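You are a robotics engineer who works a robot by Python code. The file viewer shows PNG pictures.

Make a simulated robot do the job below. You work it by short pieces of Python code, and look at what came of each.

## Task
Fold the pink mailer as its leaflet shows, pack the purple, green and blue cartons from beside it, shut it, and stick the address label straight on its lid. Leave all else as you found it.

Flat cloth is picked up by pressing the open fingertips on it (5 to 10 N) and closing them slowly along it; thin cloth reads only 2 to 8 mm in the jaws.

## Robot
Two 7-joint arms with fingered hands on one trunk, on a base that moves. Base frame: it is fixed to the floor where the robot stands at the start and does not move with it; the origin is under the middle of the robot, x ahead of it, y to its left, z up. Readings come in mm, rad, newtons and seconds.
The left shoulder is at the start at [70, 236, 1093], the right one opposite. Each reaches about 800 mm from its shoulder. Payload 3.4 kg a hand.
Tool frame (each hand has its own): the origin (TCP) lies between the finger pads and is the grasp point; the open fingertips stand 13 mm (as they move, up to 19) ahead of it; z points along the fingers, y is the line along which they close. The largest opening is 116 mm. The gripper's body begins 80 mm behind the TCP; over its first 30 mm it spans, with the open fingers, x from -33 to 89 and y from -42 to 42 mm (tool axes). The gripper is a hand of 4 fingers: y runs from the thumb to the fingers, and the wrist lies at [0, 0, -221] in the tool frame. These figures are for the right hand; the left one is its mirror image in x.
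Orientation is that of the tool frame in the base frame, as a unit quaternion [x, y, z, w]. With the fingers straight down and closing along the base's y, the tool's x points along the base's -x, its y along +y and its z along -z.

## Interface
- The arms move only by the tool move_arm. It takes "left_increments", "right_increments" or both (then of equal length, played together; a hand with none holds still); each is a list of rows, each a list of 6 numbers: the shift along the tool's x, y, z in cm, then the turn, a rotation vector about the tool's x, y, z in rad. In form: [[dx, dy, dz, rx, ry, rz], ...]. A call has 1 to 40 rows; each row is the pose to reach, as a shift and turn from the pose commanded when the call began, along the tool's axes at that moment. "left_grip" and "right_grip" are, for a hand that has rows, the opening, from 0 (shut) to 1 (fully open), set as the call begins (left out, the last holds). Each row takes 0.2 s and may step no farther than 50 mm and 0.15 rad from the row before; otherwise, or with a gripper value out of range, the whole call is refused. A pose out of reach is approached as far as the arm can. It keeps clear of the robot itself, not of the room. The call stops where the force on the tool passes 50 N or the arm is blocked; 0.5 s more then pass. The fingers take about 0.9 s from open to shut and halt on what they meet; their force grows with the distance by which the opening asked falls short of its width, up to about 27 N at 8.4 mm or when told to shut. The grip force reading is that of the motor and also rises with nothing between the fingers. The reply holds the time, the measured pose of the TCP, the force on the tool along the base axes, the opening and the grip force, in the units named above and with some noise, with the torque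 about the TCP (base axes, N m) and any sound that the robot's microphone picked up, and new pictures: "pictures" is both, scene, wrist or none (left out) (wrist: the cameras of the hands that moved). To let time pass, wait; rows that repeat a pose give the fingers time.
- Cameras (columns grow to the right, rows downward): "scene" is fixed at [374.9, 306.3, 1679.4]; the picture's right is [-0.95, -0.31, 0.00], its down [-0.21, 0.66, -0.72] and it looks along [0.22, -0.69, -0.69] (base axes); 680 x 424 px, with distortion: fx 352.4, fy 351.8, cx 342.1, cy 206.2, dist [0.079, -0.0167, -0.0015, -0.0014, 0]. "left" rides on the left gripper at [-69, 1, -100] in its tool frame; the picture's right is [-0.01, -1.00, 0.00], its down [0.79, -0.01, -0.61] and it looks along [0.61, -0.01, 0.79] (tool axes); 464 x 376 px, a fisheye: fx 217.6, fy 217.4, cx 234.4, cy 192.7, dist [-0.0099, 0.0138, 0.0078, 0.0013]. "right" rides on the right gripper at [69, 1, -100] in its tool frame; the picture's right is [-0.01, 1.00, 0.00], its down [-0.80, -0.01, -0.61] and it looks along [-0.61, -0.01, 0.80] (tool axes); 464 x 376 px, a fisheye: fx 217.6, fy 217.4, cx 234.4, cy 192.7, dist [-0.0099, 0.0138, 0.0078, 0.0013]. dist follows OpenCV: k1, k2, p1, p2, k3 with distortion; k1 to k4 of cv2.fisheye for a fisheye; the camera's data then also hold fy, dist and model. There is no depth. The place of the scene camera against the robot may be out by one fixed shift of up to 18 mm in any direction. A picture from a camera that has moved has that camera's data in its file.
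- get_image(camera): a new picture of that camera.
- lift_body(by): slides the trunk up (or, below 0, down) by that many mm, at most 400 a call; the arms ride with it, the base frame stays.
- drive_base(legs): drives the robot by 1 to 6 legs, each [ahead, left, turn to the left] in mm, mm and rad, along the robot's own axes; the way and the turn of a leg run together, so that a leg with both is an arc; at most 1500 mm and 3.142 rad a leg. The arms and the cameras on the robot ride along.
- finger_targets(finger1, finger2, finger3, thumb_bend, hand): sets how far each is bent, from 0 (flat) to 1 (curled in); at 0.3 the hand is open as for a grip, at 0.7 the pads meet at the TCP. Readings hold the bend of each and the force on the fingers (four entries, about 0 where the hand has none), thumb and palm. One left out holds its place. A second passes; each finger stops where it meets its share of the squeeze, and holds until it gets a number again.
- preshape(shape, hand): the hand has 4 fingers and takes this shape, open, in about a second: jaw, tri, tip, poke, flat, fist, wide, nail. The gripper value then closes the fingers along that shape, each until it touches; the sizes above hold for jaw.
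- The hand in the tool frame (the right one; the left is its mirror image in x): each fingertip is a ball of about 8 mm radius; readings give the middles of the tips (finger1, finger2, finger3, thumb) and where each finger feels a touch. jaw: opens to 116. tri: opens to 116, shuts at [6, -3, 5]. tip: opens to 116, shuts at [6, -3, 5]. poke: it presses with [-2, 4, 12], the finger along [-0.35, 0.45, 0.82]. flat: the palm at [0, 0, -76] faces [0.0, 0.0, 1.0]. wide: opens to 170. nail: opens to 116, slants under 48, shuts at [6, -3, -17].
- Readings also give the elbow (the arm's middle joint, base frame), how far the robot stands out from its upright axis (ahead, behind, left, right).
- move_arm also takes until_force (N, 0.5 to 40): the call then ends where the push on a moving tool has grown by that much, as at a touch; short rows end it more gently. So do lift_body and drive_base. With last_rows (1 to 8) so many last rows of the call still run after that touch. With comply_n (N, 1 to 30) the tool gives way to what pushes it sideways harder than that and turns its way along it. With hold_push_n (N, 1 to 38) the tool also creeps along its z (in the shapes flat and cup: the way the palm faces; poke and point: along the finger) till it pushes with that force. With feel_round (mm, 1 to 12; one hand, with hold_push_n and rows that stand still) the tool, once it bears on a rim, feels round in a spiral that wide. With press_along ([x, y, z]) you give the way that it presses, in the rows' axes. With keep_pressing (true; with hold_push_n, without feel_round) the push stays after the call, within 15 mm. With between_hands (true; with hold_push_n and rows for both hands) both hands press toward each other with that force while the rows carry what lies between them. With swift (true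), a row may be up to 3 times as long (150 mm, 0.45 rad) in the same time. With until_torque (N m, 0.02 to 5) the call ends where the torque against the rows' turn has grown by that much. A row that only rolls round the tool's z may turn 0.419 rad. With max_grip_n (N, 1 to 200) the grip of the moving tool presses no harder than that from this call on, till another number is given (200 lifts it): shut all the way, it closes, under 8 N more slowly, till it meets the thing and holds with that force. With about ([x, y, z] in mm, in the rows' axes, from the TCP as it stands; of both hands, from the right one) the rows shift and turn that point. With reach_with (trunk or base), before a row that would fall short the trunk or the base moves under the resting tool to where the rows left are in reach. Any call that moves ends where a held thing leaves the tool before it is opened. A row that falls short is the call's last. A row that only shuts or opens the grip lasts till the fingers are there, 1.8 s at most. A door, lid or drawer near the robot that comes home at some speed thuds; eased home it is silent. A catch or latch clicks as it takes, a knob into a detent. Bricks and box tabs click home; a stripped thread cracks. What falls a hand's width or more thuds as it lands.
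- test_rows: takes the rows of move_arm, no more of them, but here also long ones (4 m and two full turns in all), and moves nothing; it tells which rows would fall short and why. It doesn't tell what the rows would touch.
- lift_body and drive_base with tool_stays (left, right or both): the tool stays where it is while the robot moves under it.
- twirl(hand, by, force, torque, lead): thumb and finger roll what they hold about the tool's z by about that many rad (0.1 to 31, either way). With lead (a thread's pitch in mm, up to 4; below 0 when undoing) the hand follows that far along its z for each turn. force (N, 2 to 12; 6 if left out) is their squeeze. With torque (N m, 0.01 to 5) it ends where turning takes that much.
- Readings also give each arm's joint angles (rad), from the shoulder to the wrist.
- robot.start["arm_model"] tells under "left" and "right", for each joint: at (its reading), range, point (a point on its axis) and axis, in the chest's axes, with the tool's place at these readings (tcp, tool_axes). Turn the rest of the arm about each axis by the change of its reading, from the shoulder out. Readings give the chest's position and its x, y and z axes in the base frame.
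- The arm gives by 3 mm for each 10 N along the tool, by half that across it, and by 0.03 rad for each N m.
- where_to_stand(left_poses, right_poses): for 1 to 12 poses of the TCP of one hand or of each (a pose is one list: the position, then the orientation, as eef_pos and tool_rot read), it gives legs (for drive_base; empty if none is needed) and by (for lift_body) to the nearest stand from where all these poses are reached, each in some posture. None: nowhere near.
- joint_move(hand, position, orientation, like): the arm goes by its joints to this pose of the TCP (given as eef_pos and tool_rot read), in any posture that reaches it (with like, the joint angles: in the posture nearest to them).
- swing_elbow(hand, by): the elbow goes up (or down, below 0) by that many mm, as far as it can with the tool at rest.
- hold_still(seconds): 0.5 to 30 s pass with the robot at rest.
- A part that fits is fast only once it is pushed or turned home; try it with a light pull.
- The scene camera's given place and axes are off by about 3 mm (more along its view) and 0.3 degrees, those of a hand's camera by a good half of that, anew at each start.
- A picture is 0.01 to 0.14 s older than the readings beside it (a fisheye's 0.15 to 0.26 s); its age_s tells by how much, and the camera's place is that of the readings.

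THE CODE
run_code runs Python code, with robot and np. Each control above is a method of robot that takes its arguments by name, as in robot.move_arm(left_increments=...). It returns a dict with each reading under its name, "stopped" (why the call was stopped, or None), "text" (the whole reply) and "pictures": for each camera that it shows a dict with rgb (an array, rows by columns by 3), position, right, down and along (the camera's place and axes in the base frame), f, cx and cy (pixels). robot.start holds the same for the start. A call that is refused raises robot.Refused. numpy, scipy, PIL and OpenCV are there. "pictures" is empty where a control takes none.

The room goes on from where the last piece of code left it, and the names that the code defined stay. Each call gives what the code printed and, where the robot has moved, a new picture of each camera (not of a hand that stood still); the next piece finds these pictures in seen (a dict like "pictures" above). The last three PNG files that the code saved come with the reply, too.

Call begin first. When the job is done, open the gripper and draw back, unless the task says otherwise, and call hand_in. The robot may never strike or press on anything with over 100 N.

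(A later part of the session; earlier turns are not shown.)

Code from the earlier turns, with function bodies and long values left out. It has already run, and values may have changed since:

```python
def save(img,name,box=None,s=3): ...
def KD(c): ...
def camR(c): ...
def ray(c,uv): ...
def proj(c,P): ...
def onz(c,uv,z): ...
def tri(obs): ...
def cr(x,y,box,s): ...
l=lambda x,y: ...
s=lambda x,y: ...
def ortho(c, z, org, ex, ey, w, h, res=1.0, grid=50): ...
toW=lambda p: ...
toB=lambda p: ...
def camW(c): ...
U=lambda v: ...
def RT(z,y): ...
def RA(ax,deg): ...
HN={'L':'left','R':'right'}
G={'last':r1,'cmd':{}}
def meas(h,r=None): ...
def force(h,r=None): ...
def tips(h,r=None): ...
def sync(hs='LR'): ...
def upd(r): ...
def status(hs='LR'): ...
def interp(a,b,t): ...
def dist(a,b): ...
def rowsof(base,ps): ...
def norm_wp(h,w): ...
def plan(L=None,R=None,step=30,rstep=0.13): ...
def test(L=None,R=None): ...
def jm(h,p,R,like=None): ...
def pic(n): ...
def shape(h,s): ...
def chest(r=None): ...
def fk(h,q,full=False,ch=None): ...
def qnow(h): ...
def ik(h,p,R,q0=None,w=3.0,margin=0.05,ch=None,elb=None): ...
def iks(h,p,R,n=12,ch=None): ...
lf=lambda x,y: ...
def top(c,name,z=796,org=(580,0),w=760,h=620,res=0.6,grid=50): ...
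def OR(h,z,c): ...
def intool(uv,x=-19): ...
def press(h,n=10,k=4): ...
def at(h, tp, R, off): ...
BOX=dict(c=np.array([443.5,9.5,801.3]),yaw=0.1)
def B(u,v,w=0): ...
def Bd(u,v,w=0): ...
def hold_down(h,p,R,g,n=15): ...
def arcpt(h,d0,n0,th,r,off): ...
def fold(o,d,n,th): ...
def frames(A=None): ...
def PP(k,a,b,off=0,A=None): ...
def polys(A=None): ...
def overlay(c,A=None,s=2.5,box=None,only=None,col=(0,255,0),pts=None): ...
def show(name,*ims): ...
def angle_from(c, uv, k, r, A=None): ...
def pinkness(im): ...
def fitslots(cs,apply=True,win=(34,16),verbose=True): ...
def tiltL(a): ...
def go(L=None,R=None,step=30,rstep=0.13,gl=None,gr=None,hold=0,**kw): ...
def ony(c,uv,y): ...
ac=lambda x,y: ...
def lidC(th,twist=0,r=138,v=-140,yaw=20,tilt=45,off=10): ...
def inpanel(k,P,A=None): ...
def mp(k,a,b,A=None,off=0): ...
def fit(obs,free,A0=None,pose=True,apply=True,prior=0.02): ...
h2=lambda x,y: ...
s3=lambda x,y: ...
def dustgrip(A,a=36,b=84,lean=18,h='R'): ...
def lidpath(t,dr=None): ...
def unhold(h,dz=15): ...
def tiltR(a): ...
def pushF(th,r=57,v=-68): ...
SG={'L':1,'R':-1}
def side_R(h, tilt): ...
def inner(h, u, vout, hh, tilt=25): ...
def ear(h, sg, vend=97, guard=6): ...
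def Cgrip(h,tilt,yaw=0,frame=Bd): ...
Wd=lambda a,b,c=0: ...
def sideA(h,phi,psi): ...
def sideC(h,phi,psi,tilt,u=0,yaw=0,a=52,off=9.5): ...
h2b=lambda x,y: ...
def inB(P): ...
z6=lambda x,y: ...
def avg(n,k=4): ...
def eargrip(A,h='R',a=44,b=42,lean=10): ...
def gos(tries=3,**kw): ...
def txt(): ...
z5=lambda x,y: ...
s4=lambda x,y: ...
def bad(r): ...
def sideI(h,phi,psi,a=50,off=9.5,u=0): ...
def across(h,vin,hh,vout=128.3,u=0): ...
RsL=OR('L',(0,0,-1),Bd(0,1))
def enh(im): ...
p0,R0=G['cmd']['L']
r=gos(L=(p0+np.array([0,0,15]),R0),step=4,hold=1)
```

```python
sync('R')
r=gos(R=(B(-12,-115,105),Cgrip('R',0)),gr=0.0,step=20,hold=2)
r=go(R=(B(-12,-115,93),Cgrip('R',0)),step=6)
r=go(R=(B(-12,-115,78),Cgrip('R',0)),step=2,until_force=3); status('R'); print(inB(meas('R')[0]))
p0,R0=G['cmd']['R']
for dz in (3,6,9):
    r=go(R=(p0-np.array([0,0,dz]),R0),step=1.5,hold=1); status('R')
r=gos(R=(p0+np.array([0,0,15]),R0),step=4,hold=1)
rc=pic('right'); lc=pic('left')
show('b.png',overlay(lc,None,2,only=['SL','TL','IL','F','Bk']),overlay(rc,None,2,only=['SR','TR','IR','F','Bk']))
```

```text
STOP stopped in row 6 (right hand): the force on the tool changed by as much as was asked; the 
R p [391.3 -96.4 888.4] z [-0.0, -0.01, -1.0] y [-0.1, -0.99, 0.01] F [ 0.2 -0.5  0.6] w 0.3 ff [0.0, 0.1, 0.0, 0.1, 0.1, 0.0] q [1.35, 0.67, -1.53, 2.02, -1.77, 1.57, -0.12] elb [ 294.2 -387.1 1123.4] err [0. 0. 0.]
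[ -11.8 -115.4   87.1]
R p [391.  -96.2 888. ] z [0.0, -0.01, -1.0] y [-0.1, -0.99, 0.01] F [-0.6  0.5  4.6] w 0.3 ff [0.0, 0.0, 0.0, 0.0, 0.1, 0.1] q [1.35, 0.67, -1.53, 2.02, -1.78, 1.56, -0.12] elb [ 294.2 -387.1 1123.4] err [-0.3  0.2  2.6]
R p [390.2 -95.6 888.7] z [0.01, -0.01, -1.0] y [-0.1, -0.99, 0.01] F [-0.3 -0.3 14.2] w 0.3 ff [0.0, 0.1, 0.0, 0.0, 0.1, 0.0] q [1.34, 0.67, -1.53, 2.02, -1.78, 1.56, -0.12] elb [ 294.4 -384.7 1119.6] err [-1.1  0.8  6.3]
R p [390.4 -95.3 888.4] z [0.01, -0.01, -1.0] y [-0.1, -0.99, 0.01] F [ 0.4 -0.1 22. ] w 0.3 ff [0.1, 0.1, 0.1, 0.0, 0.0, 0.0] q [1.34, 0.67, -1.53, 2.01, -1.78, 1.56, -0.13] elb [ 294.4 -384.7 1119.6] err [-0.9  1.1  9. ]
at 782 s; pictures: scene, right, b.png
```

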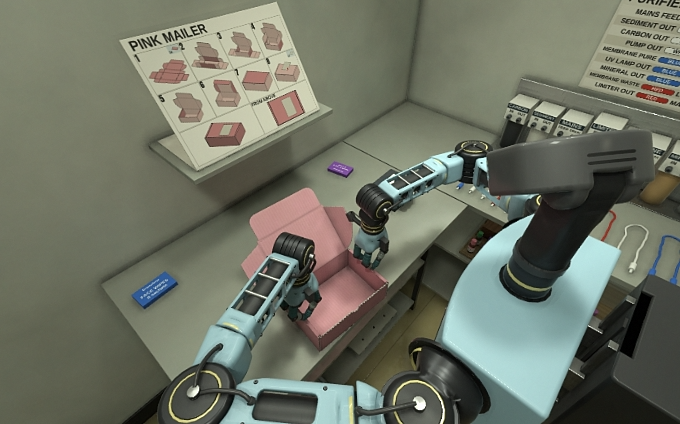

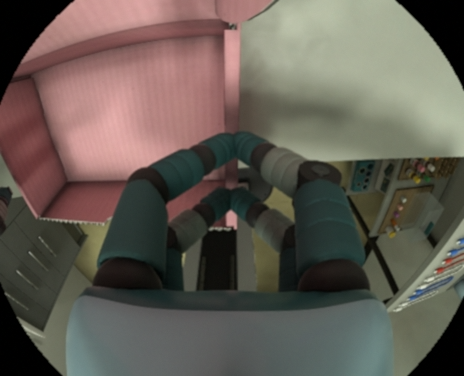

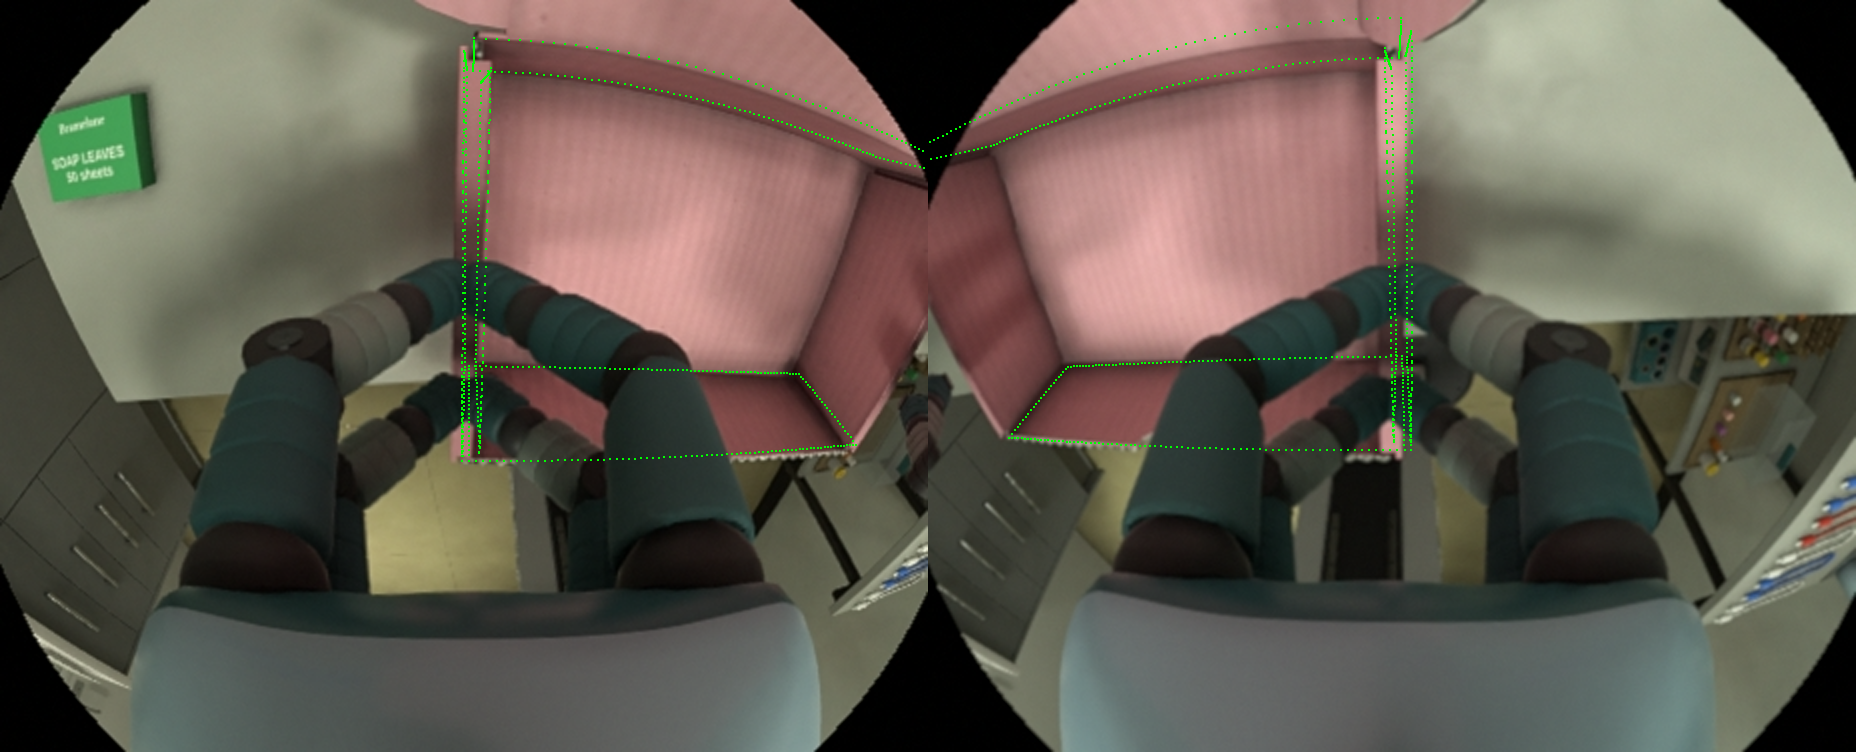

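```python
r=gos(R=(B(-14,-113,100),Cgrip('R',0)),gr=0.35,step=10,hold=2)
r=gos(R=(B(-14,-113,31.5),Cgrip('R',0)),step=12,until_force=5)
for v,g in ((-113,0.18),(-113,0.12),(-113,0.06),(-113,0.3)):
    r=gos(R=(B(-14,v,31.5),Cgrip('R',0)),gr=g,step=3,hold=3,max_grip_n=20)
    status('R'); print(g,G['last']['right_finger_force'],np.round([inB(t) for t in tips('R')],1).tolist())
```

```text
R p [388.2 -93.6 833.1] z [0.0, -0.0, -1.0] y [-0.1, -1.0, 0.0] F [-0.1  0.5 -0.2] w 20.1 ff [0.0, 0.0, 0.0, 0.1, 0.1, 0.1] q [1.25, 0.65, -1.6, 1.97, -1.9, 1.47, -0.14] elb [ 290.5 -378.6 1095.1] err [-1.2  0.2  0.3]
0.18 0.1 [[3.5, -130.4, 27.7], [-34.0, -131.0, 26.3], [-33.9, -94.9, 26.7], [2.9, -94.5, 27.2]]
R p [387.7 -93.2 832.5] z [0.0, -0.0, -1.0] y [-0.1, -1.0, 0.0] F [ 0.4 -1.   0.8] w 15.2 ff [2.8, 2.5, 3.5, 0.1, 1.6, 0.0] q [1.25, 0.65, -1.6, 1.97, -1.9, 1.46, -0.13] elb [ 288.2 -380.7 1095.7] err [-1.7  0.6 -0.3]
0.12 5.4 [[3.2, -122.9, 28.3], [-35.0, -122.4, 28.0], [-34.4, -100.0, 27.4], [3.2, -100.8, 27.9]]
R p [388.8 -93.6 833.1] z [0.0, -0.0, -1.0] y [-0.1, -1.0, 0.0] F [0.8 0.  0.2] w 14.7 ff [15.0, 14.7, 15.7, 0.0, 14.1, 0.0] q [1.25, 0.65, -1.6, 1.97, -1.9, 1.47, -0.13] elb [ 290.6 -379.7 1096.7] err [-0.6  0.2  0.3]
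0.06 20.2 [[4.9, -122.1, 29.9], [-33.2, -122.8, 29.6], [-33.6, -102.2, 28.6], [4.2, -103.2, 30.2]]
R p [388.7 -93.5 833.2] z [0.0, -0.0, -1.0] y [-0.1, -1.0, 0.0] F [-0.4  0.5 -0.2] w 35.6 ff [0.0, 0.0, 0.0, 0.0, 0.0, 0.1] q [1.25, 0.65, -1.6, 1.97, -1.9, 1.47, -0.13] elb [ 290.6 -379.7 1096.7] err [-0.7  0.3  0.4]
0.3 0.1 [[4.8, -137.4, 26.7], [-34.2, -137.3, 27.3], [-33.9, -87.7, 28.2], [4.8, -87.9, 28.3]]
at 793 s; pictures: scene, right
```

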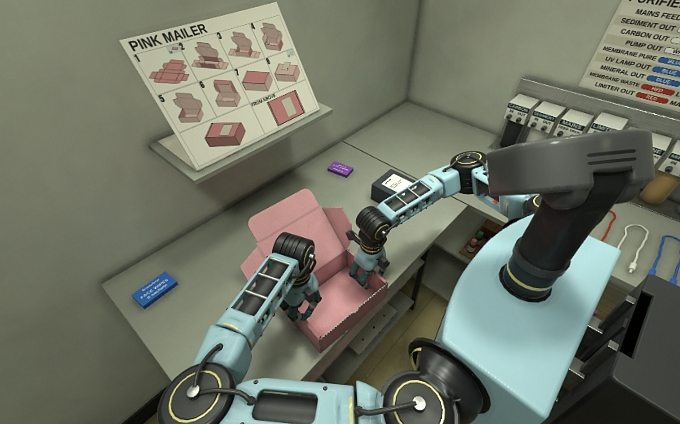

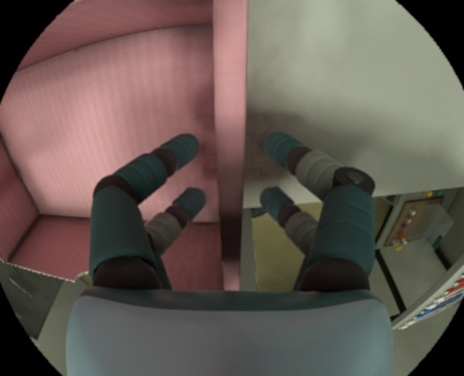

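```python
sync('L')
r=gos(L=(B(-20,200,150),Cgrip('L',0)),R=(B(-20,-113,105),Cgrip('R',0)),step=20)
r=gos(R=[(B(-30,1.5,105),Cgrip('R',0)),(B(-25,1.5,22),Cgrip('R',0))],gr=0.0,step=20)
status()
rc=avg('right',6)
a1=enh(overlay(rc,None,8,(30,10,130,170),only=[])); a2=enh(overlay(rc,None,8,(338,10,438,170),only=[]))
show('b.png',a1,a2)
```

```text
L p [416.  219.3 952.2] z [0.0, 0.0, -1.0] y [0.09, 1.0, 0.0] F [-0.3  0.3  0.3] w 0.3 ff [0.0, 0.1, 0.1, 0.1, 0.1, 0.0] q [1.57, 1.06, -1.56, 2.07, -1.57, 1.58, -0.65] elb [ 226.9  459.4 1170.7] err [1.6 1.  0.9]
R p [388.2  22.4 823.7] z [0.0, -0.0, -1.0] y [-0.1, -1.0, 0.0] F [ 0.9 -0.3  0.3] w 0.1 ff [0.1, 0.0, 0.0, 0.1, 0.0, 0.0] q [1.25, 0.24, -1.63, 1.68, -1.9, 1.47, -0.01] elb [ 324.7 -274.2 1082.8] err [-1.5  1.2  0.4]
at 798 s; pictures: scene, right, left, b.png
```

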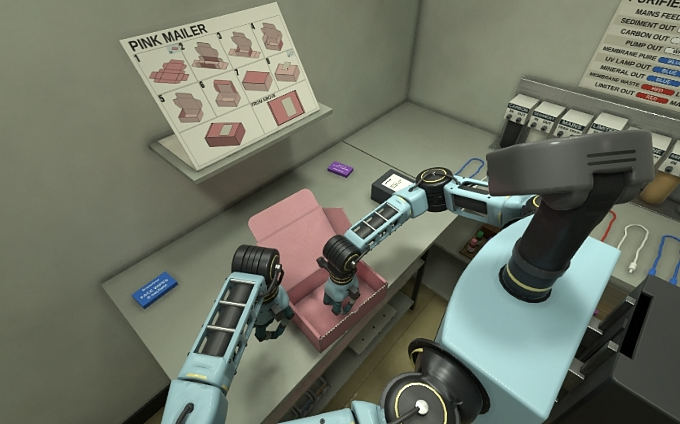

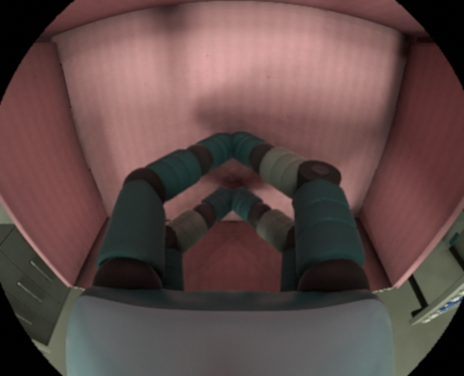

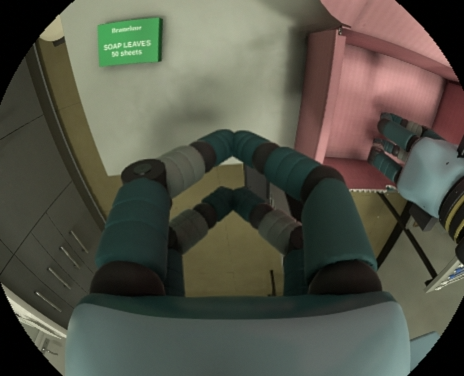

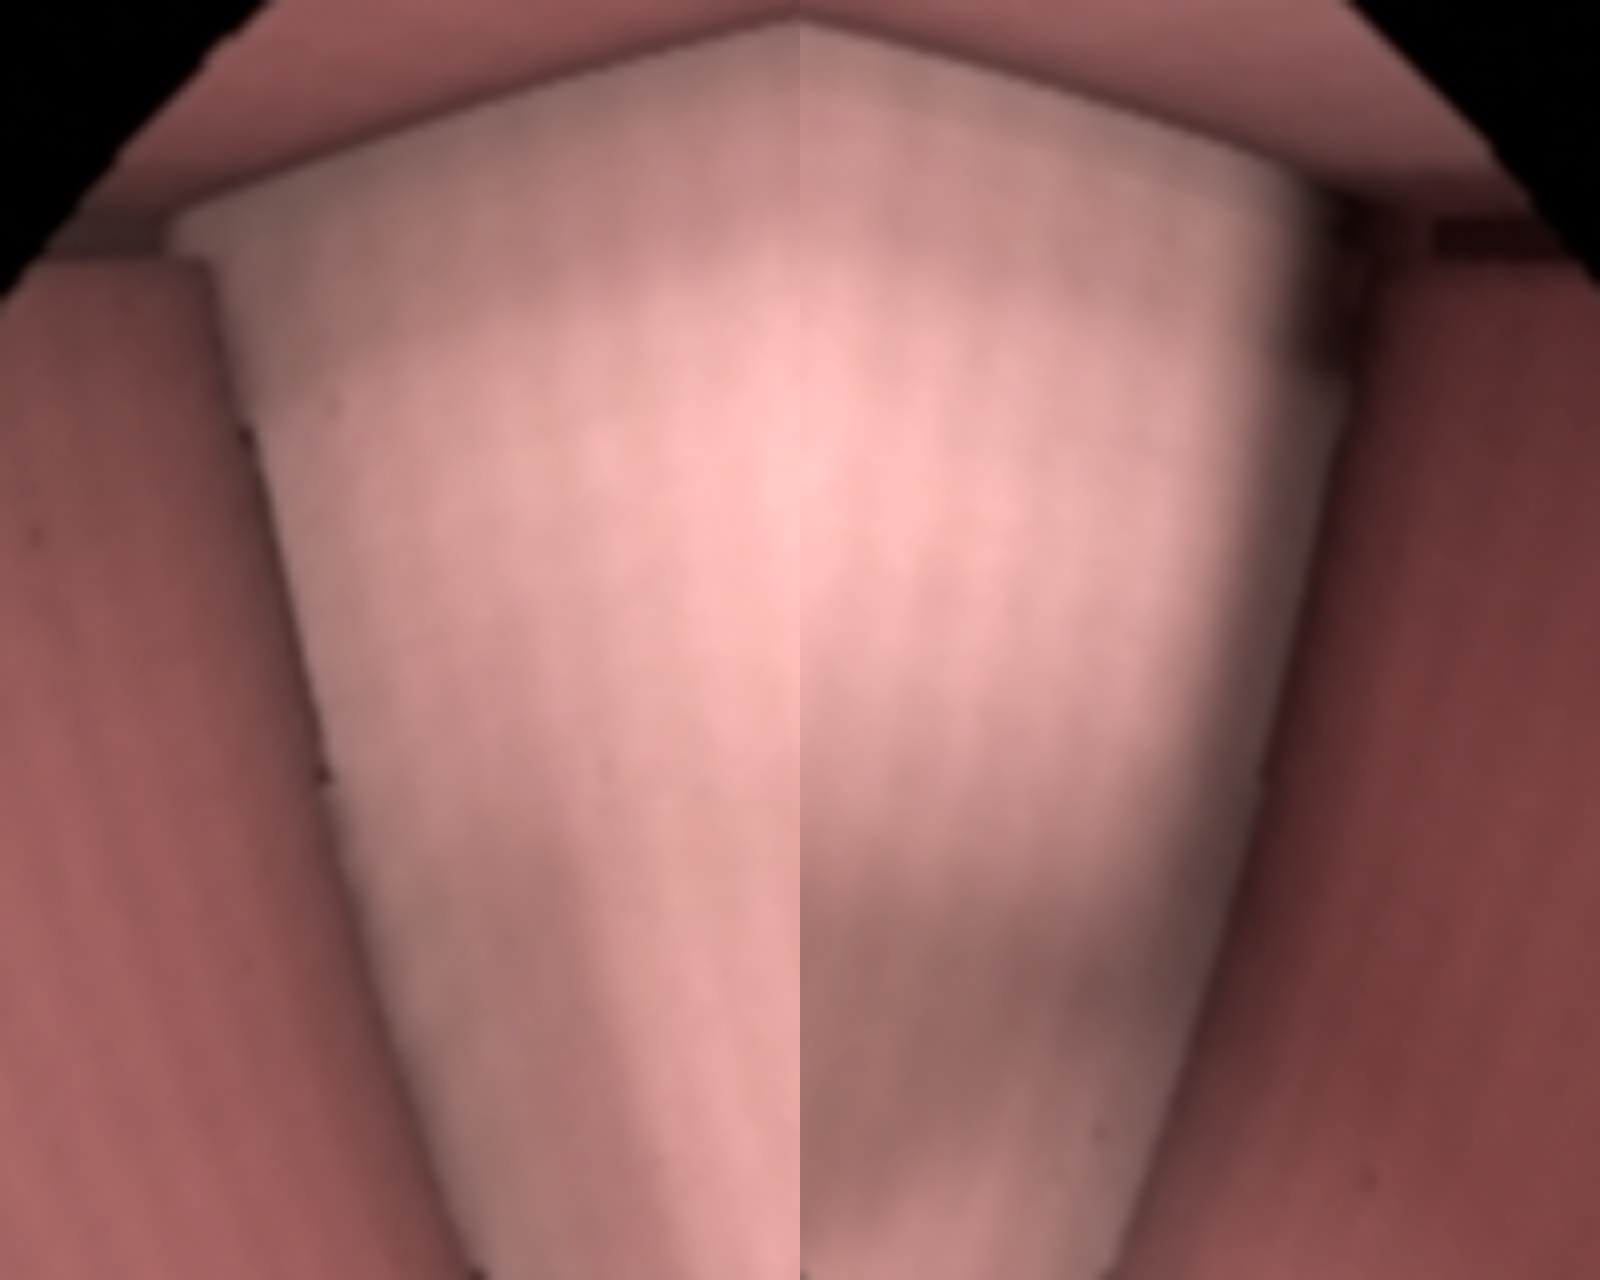

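```python
import linecache
print(go.__code__.co_filename, sideI.__code__.co_filename, gos.__code__.co_filename, across.__code__.co_filename)
ks=[k for k in linecache.cache if 'site-packages' not in k and '/usr/' not in k]
print(ks[-30:])
```

```text
code28 code90 code72 code94
['code81', 'code82', 'code83', 'code84', 'code85', 'code86', 'code87', 'code88', 'code89', 'code90', 'code91', 'code92', 'code93', 'code94', 'code95', 'code96', 'code97', 'code98', 'code99', 'code100', 'code101', 'code102', 'code103', 'code104', 'code105', 'code106', 'code107', 'code108', 'code109', 'code110']
at 798 s; pictures: none, as the robot has not moved
```

```python
r=gos(R=[(B(-30,1.5,105),Cgrip('R',0)),(B(-30,-150,150),Cgrip('R',0))],step=20)
sync('L')
r=gos(L=(B(-8,115,105),Cgrip('L',0)),gl=0.3,step=20,hold=2)
lc=avg('left',2)
# strip edges in the picture
def edges_row(c,row,x0,x1):
    return c['rgb'][row,x0:x1].astype(int).sum(1).tolist()
show('b.png',overlay(lc,None,6,(170,10,300,240),only=[]),overlay(lc,None,6,(170,10,300,240),only=['TL'],pts=[B(0,110,74),B(0,120,74),B(-40,110,74),B(-40,120,74),B(40,110,74),B(40,120,74)]))
```

```text
at 803 s; pictures: scene, right, left, b.png
```

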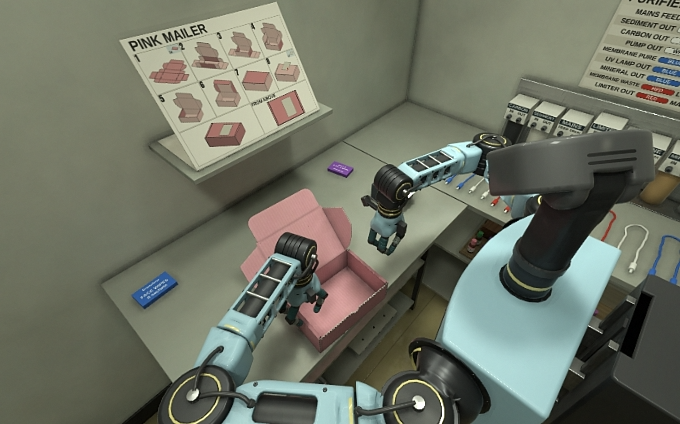

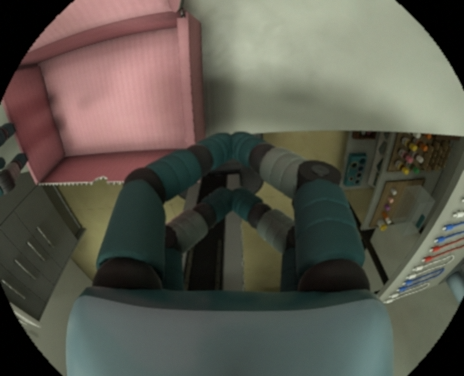

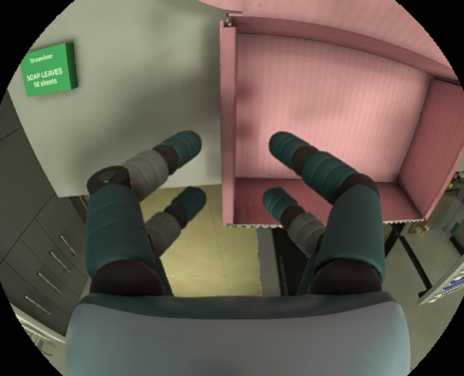

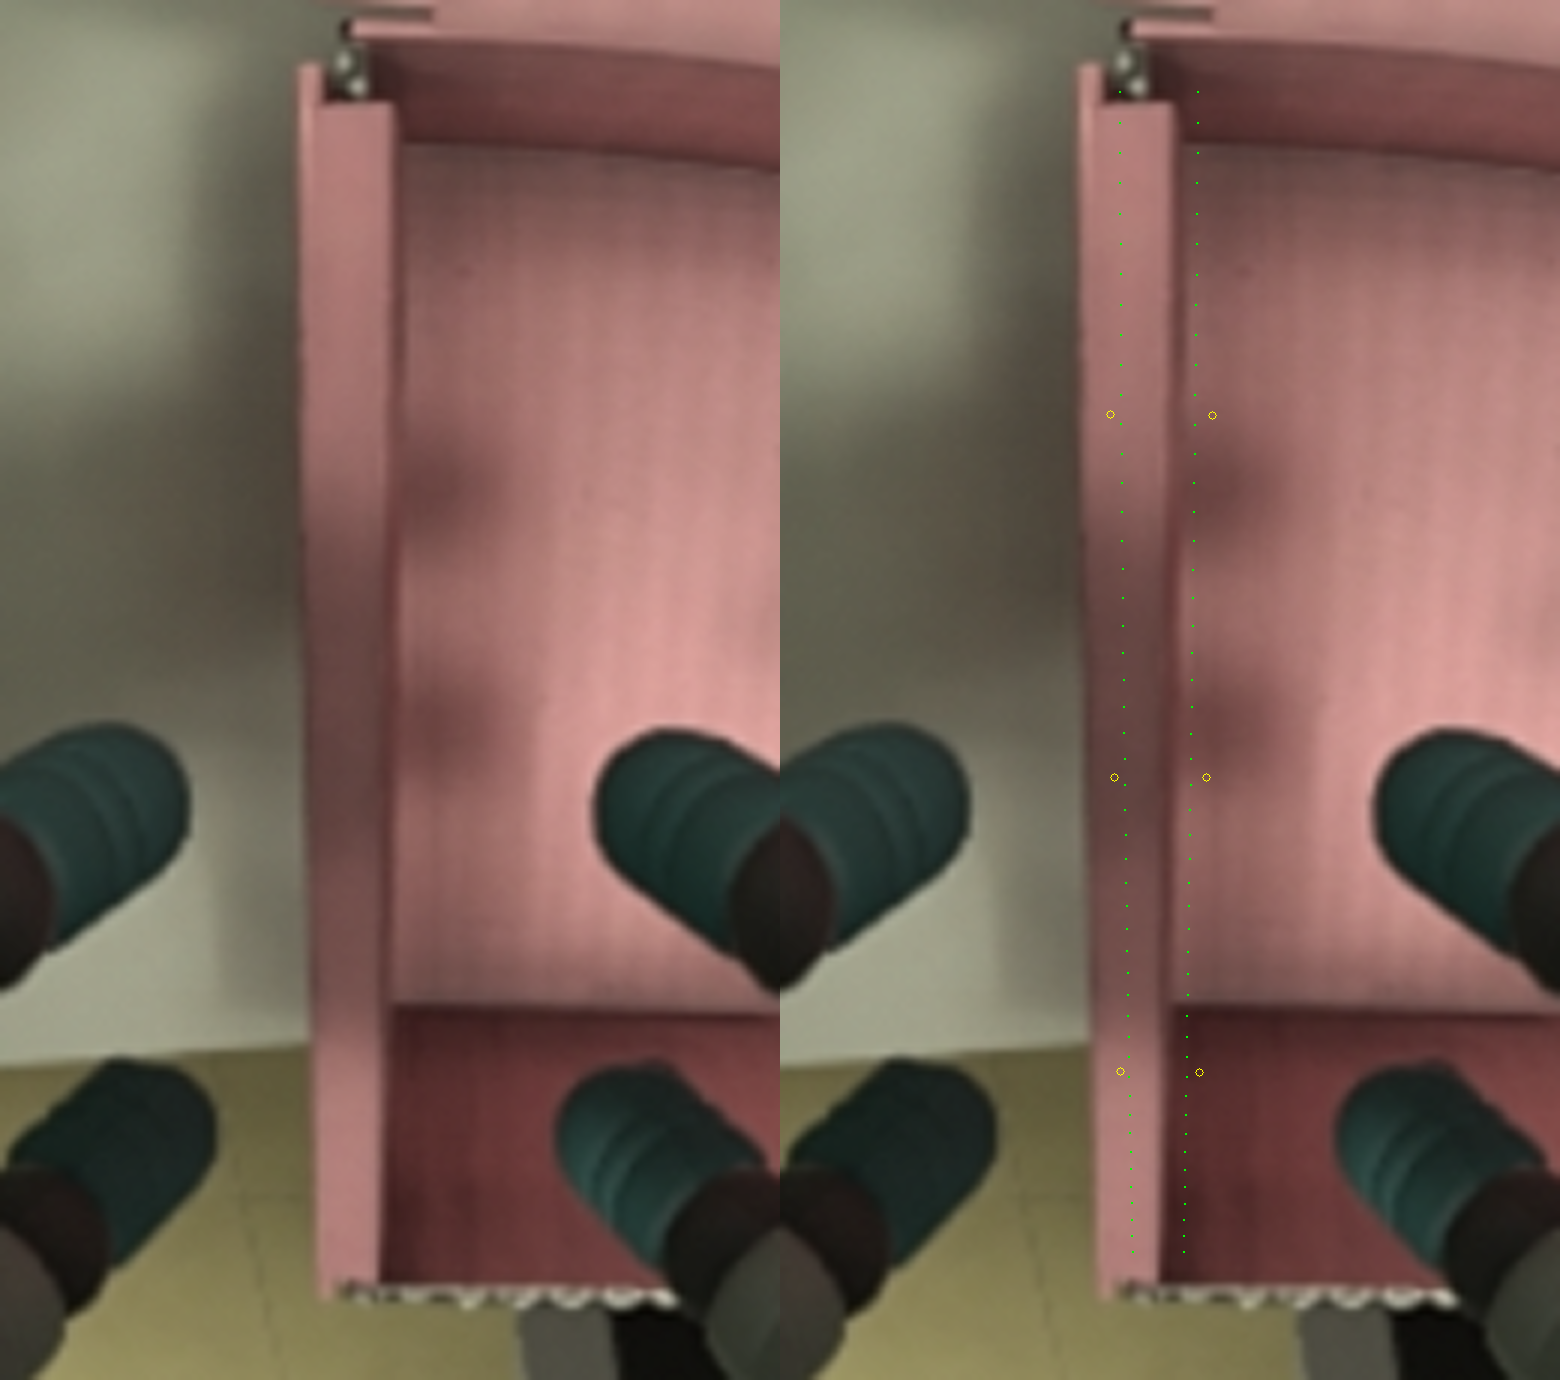

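```python
BOX['c']+=Bd(-1,3)
vv=113+8
r=gos(L=(B(-5,vv,96),Cgrip('L',0)),gl=0.0,step=10,hold=4)
r=go(L=(B(-5,vv,80),Cgrip('L',0)),step=2,until_force=3); print(inB(meas('L')[0]))
p0,R0=G['cmd']['L']
for dz in (3,6,9,12,14):
    r=go(L=(p0-np.array([0,0,dz]),R0),step=1.5,hold=1); print(dz,force('L'),G['last']['left_finger forces'],inB(meas('L')[0]),inB(tips('L')[2]),inB(tips('L')[3]))
    if force('L')[2]>32 or r['stopped']: break
lc=avg('left',2)
r=gos(L=(p0+np.array([0,0,12]),R0),step=3,hold=1); status('L')
show('b.png',overlay(lc,None,5,(150,10,320,260),only=[]))
```

```text
STOP stopped in row 6 (left hand): the force on the tool changed by as much as was asked; the c
[ -5.8 120.5  88.7]
3 [1.4 0.3 3.3] [0.1, 0.0, 0.0, 0.0, 0.0, 0.1] [ -6.2 120.4  88.3] [-25.5 116.3  85.1] [ 11.2 115.7  85.7]
6 [ 0.   1.1 10.4] [0.0, 0.1, 0.0, 0.0, 0.1, 0.0] [ -7.  120.3  88.2] [-26.2 116.2  85. ] [ 11.2 117.4  85.4]
   !! heard: click, click
9 [-1.6 -0.1 16.8] [0.0, 0.0, 0.0, 0.0, 0.1, 0.0] [ -6.9 120.3  87.8] [-26.2 116.1  84.6] [ 11.2 117.3  85. ]
12 [-0.1  0.2 22.4] [0.0, 0.0, 0.0, 0.0, 0.0, 0.0] [ -6.2 119.   87.5] [-25.4 114.7  84.2] [ 12.  116.2  84.8]
14 [-2.4 -0.2 28.8] [0.1, 0.0, 0.0, 0.1, 0.0, 0.1] [ -6.6 119.9  85.8] [-25.5 117.   83.9] [ 11.6 118.5  83.9]
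L p [419.7 141.2 902.2] z [0.0, 0.0, -1.0] y [0.11, 0.99, 0.0] F [-0.4  0.2 -0.6] w 0.0 ff [0.1, 0.1, 0.1, 0.0, 0.0, 0.0] q [1.47, 0.79, -1.62, 1.98, -1.69, 1.49, -0.48] elb [ 278.5  410.4 1151.5] err [-0.3  0.3  0.2]
at 813 s; pictures: scene, left, b.png
```

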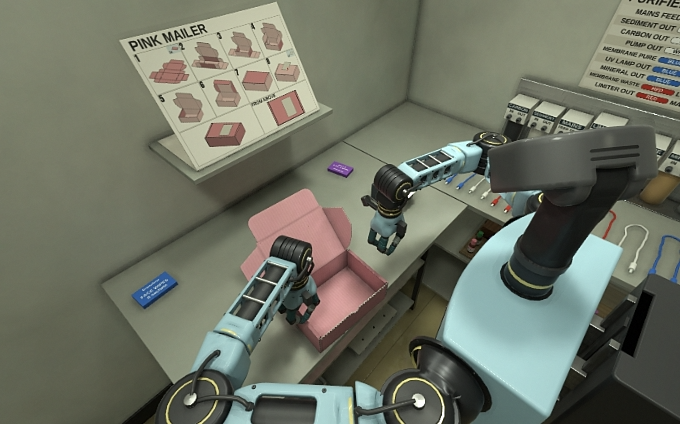

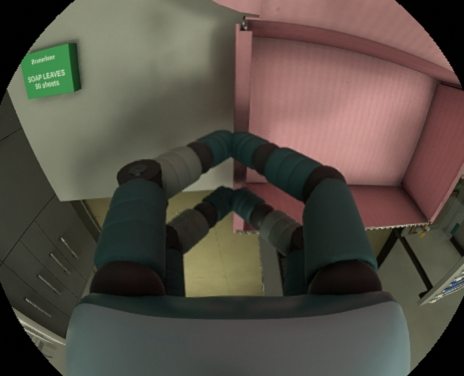

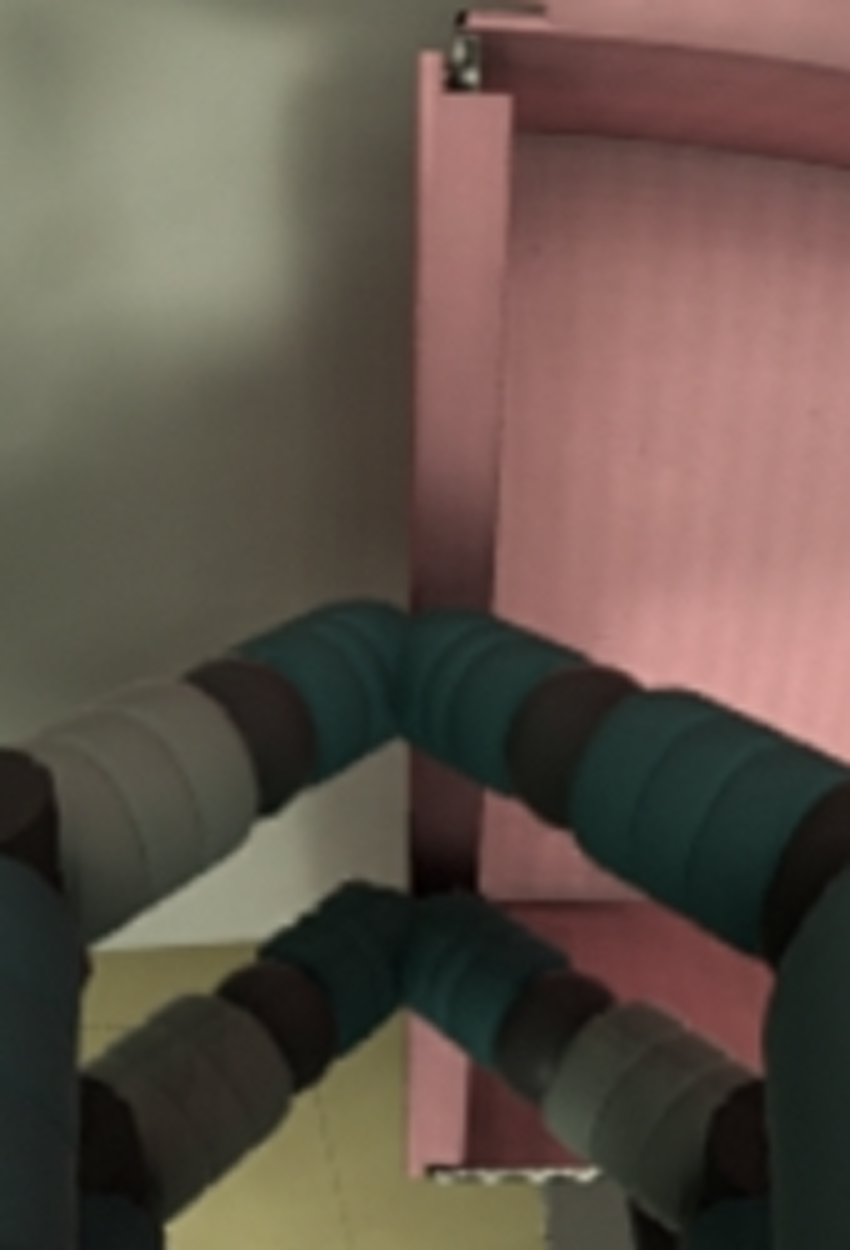

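```python
def seat(h,vv,u=-5,fmax=28):
    k={'L':'gl','R':'gr'}[h]; s=SG[h]; Rr=Cgrip(h,0); sync(h)
    gos(**{h:(B(u,s*vv,104),Rr),k:0.0},step=15,hold=1); gos(**{h:(B(u,s*vv,95),Rr)},step=5,hold=1)
    r=go(**{h:(B(u,s*vv,80),Rr)},step=2,until_force=3); print(inB(meas(h)[0]))
    p0,R0=G['cmd'][h]
    for dz in (3,6,9,12,14):
        r=go(**{h:(p0-np.array([0,0,dz]),R0)},step=1.5,hold=1); print(dz,force(h),inB(meas(h)[0]),inB(tips(h)[2]),inB(tips(h)[3]))
        if force(h)[2]>fmax or r['stopped']: break
    c=pic(HN[h])
    gos(**{h:(p0+np.array([0,0,12]),R0)},step=3,hold=1); return c
c1=seat('L',121)
c2=seat('R',122.5,u=-10)
show('b.png',overlay(c1,None,4,(150,10,320,260),only=[]),overlay(c2,None,4,(150,10,320,260),only=[]))
```

```text
STOP stopped in row 7 (left hand): the force on the tool changed by as much as was asked; the c
[ -6.5 120.7  88. ]
3 [2.1 1.  7.9] [ -6.5 120.3  87.7] [-24.9 115.2  84. ] [ 11.8 117.3  84.7]
6 [-0.7 -0.6 13.6] [ -6.4 120.2  87.6] [-25.5 117.2  85.2] [ 11.9 117.2  84.6]
9 [-0.5 -0.  20.2] [ -6.7 121.   87.4] [-25.8 117.6  86.1] [ 11.3 118.8  83.8]
12 [-1.5 -0.1 27.4] [ -5.2 120.1  86.9] [-24.4 116.7  85.6] [ 12.9 117.2  85. ]
14 [-1.1 -0.3 30.9] [ -5.2 119.5  86.5] [-23.8 116.9  84.8] [ 12.4 118.6  84.1]
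   STOP stopped in row 7 (right hand): the force on the tool changed by as much as was asked; the 
[ -10.5 -123.1   87.2]
3 [ 0.5 -1.   3. ] [ -11.5 -123.6   85.7] [ -30.5 -118.7   82. ] [   7.6 -118.5   81.4]
6 [-1.  -1.8 11.4] [ -11.5 -123.2   85.4] [ -30.5 -118.2   81.7] [   6.3 -118.3   82.2]
9 [-0.8 -0.9 16.5] [ -10.6 -121.9   85. ] [ -29.6 -116.9   81.3] [   7.8 -117.9   82.1]
12 [ 0.2 -0.6 23.1] [ -10.6 -121.5   84.7] [ -29.3 -117.    81.2] [   7.8 -117.6   81.8]
14 [-4.3 -2.2 29.3] [  -9.3 -121.3   84.6] [ -28.2 -117.9   81.9] [   8.4 -118.4   81.9]
at 834 s; pictures: scene, right, b.png
```

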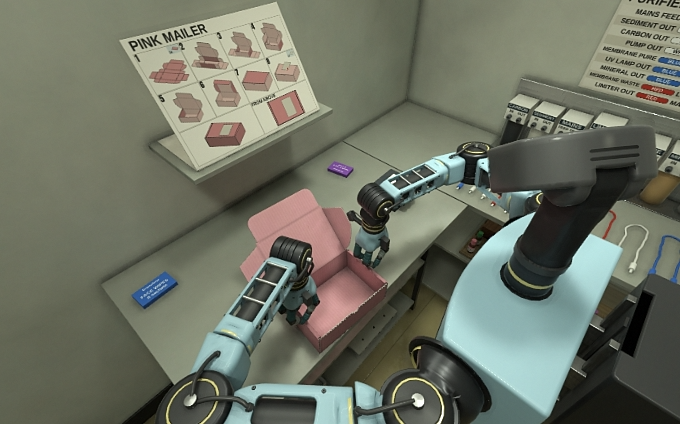

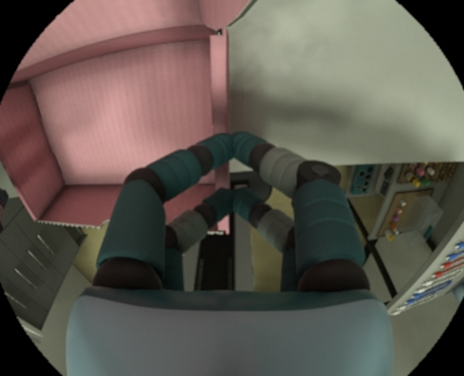

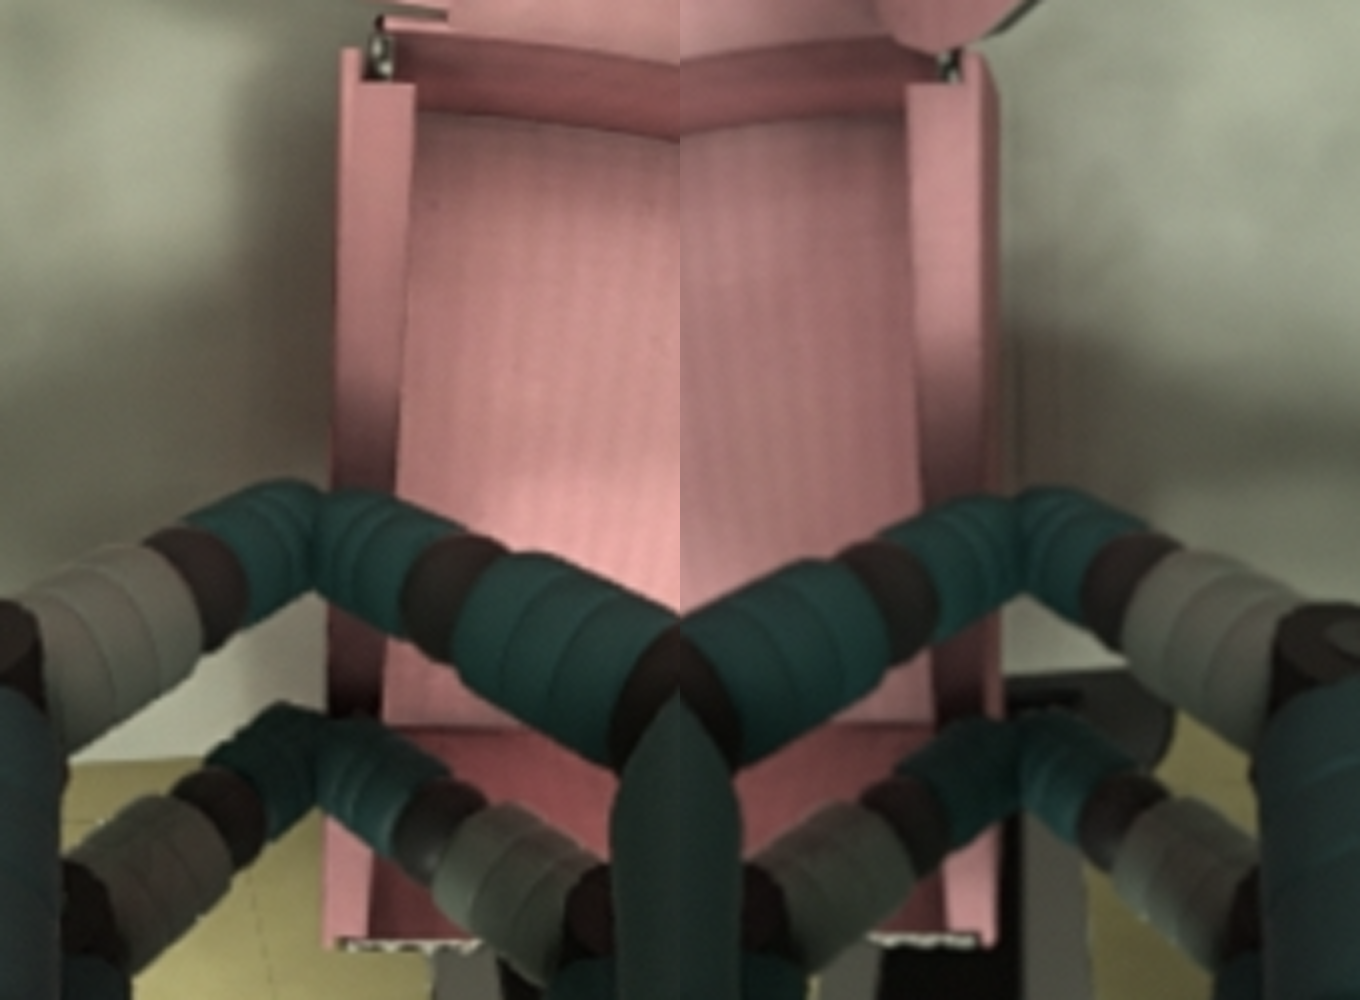

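```python
c2=seat('R',118,u=-10,fmax=22)
sync('LR')
gos(L=(B(-20,190,150),Cgrip('L',0)),R=(B(-30,0,135),Cgrip('R',0)),gr=1,step=20,hold=2)
rc=avg('right',3); lc=avg('left',2); sc=pic('scene')
show('b.png',overlay(rc,None,4,(0,0,464,260)))
```

```text
STOP stopped in row 7 (right hand): the force on the tool changed by as much as was asked; the 
[ -11.8 -119.6   88.7]
3 [-1.1 -0.7  7.9] [ -11.3 -118.1   87.1] [ -31.1 -113.    84.1] [   7.6 -113.1   84. ]
6 [-0.8 -0.  14.4] [ -11.3 -117.6   86.9] [ -30.  -113.6   84.5] [   7.7 -112.6   83.9]
9 [-1.  -1.1 19.9] [ -11.6 -116.9   87. ] [ -30.3 -112.9   84.6] [   5.6 -113.1   84.2]
12 [-1.4  0.9 26.6] [ -11.6 -117.1   86.8] [ -30.3 -113.1   84.4] [   5.6 -113.3   84. ]
at 845 s; pictures: scene, right, left, b.png
```

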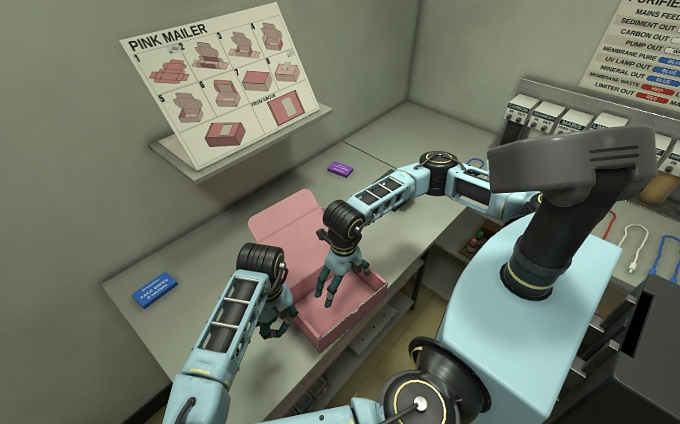

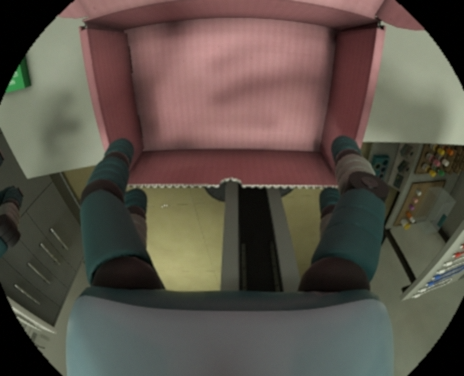

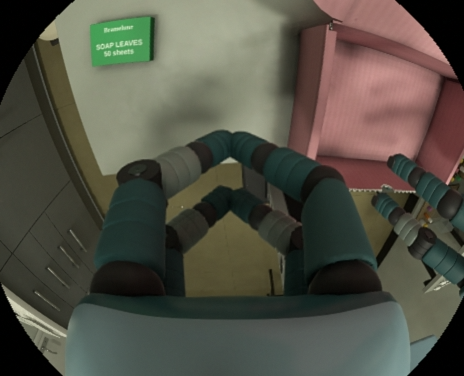

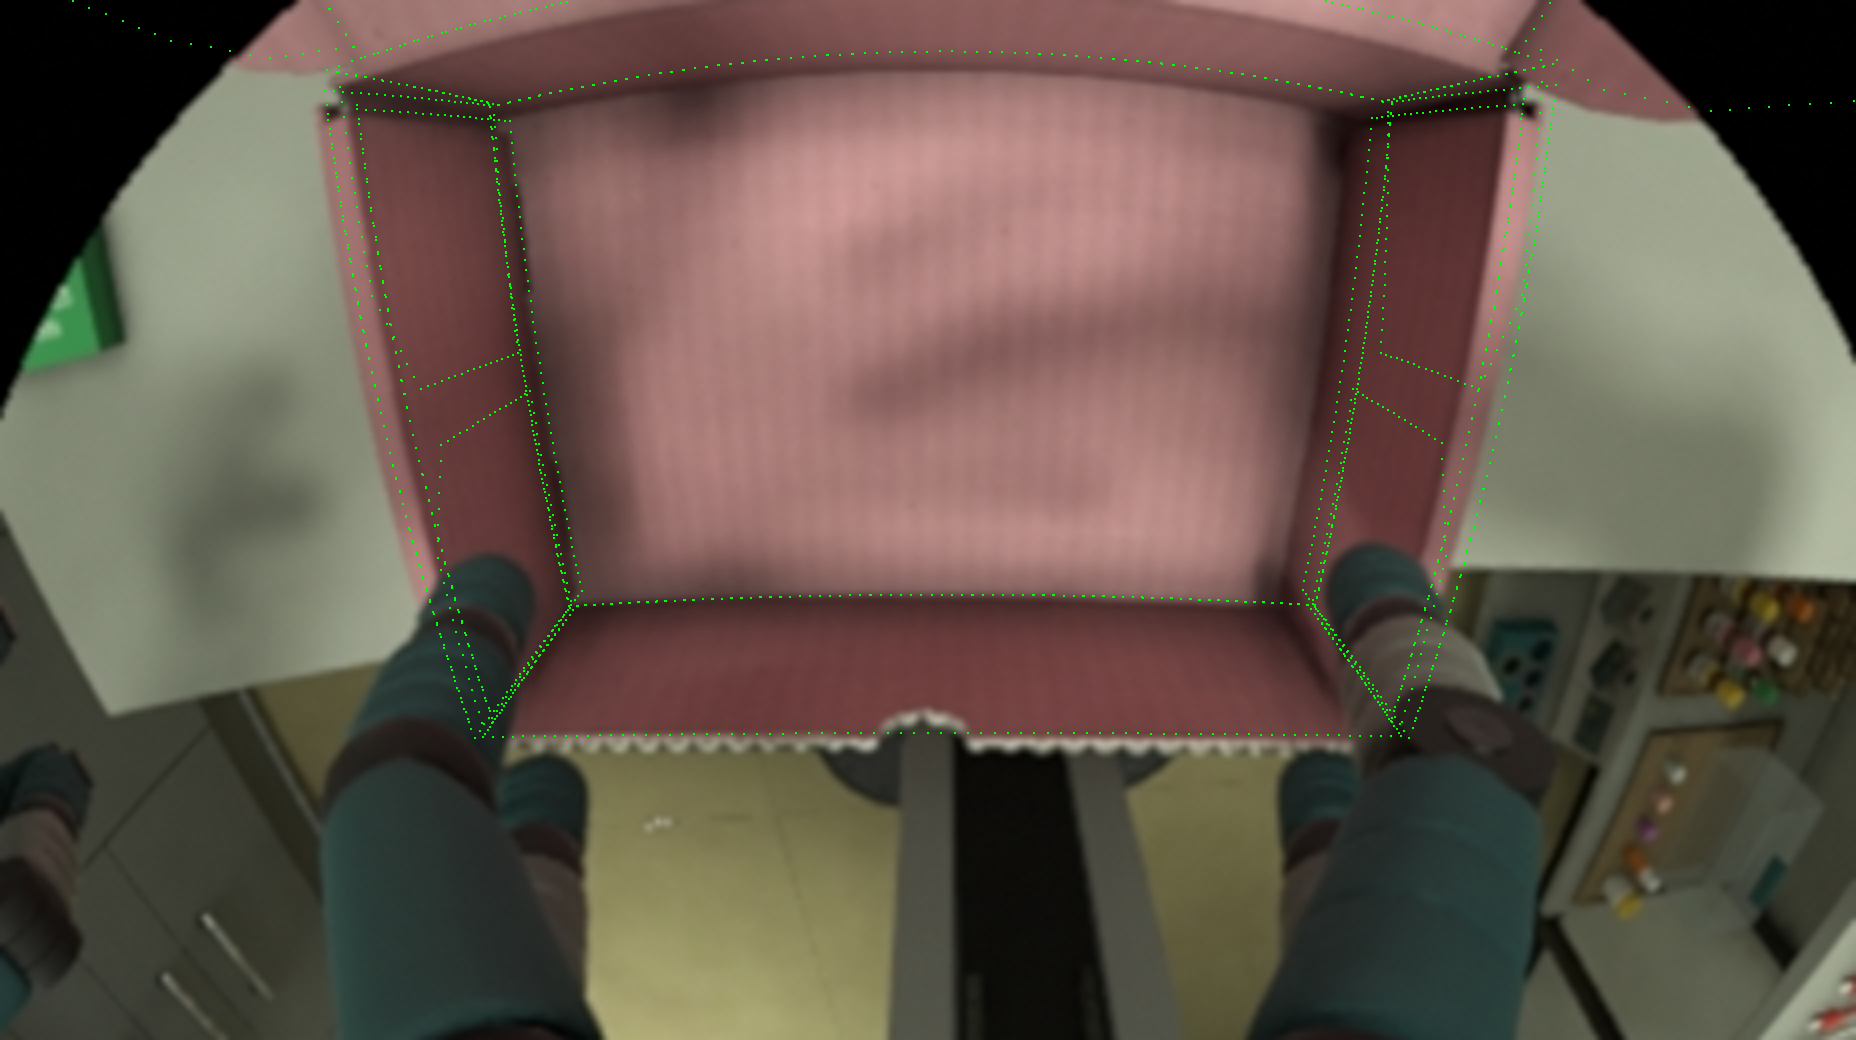

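```python
z4=lambda x,y:cr(x,y,(0,0),4)
BOX['c']+=Bd(-2,1.5)
gos(R=(B(-40,-200,160),Cgrip('R',0)),step=25)
sync('L')
P=(B(0,115,48),Cgrip('L',0))
go(L=(P[0]+np.array([0,0,70]),P[1]),gl=0.4); r=go(L=P,step=10,hold=1,until_force=3)
gos(L=P,gl=0,hold=5,max_grip_n=12); status('L')
c0,y0=BOX['c'].copy(),BOX['yaw']
BOX['c'][:2]=(475,10); BOX['yaw']=0
gos(L=(B(0,115,48.5),Cgrip('L',0)),step=6,rstep=0.02,hold=2); status('L')
gos(L=G['cmd']['L'],gl=0.4,hold=4)
gos(L=(B(0,115,130),Cgrip('L',0)),step=15)
gos(L=((470,320,960),OR('L',(0,0,-1),(1,0,0))),R=(B(-30,0,135),Cgrip('R',0)),gl=1,hold=2)
rc=avg('right',3); lc=avg('left',2); sc=pic('scene')
show('b.png',overlay(rc,None,4,(0,0,464,260)))
```

```text
L p [422.7 136.7 850.9] z [0.0, -0.0, -1.0] y [0.1, 0.99, -0.0] F [-0.2 -0.2 -0.3] w 7.0 ff [10.8, 11.0, 10.5, 0.0, 11.4, 0.0] q [1.38, 0.76, -1.67, 1.91, -1.78, 1.4, -0.49] elb [ 281.8  404.7 1128.2] err [-0.7  0.3  1.6]
L p [475.7 124.1 850.8] z [-0.0, -0.01, -1.0] y [0.0, 1.0, -0.01] F [-0.   1.1 -1.2] w 6.9 ff [11.0, 11.0, 10.5, 0.1, 11.5, 0.0] q [1.38, 0.62, -1.64, 1.66, -1.74, 1.4, -0.52] elb [ 300.1  371.7 1128.2] err [ 0.7 -0.9  1. ]
at 863 s; pictures: scene, right, left, b.png
```

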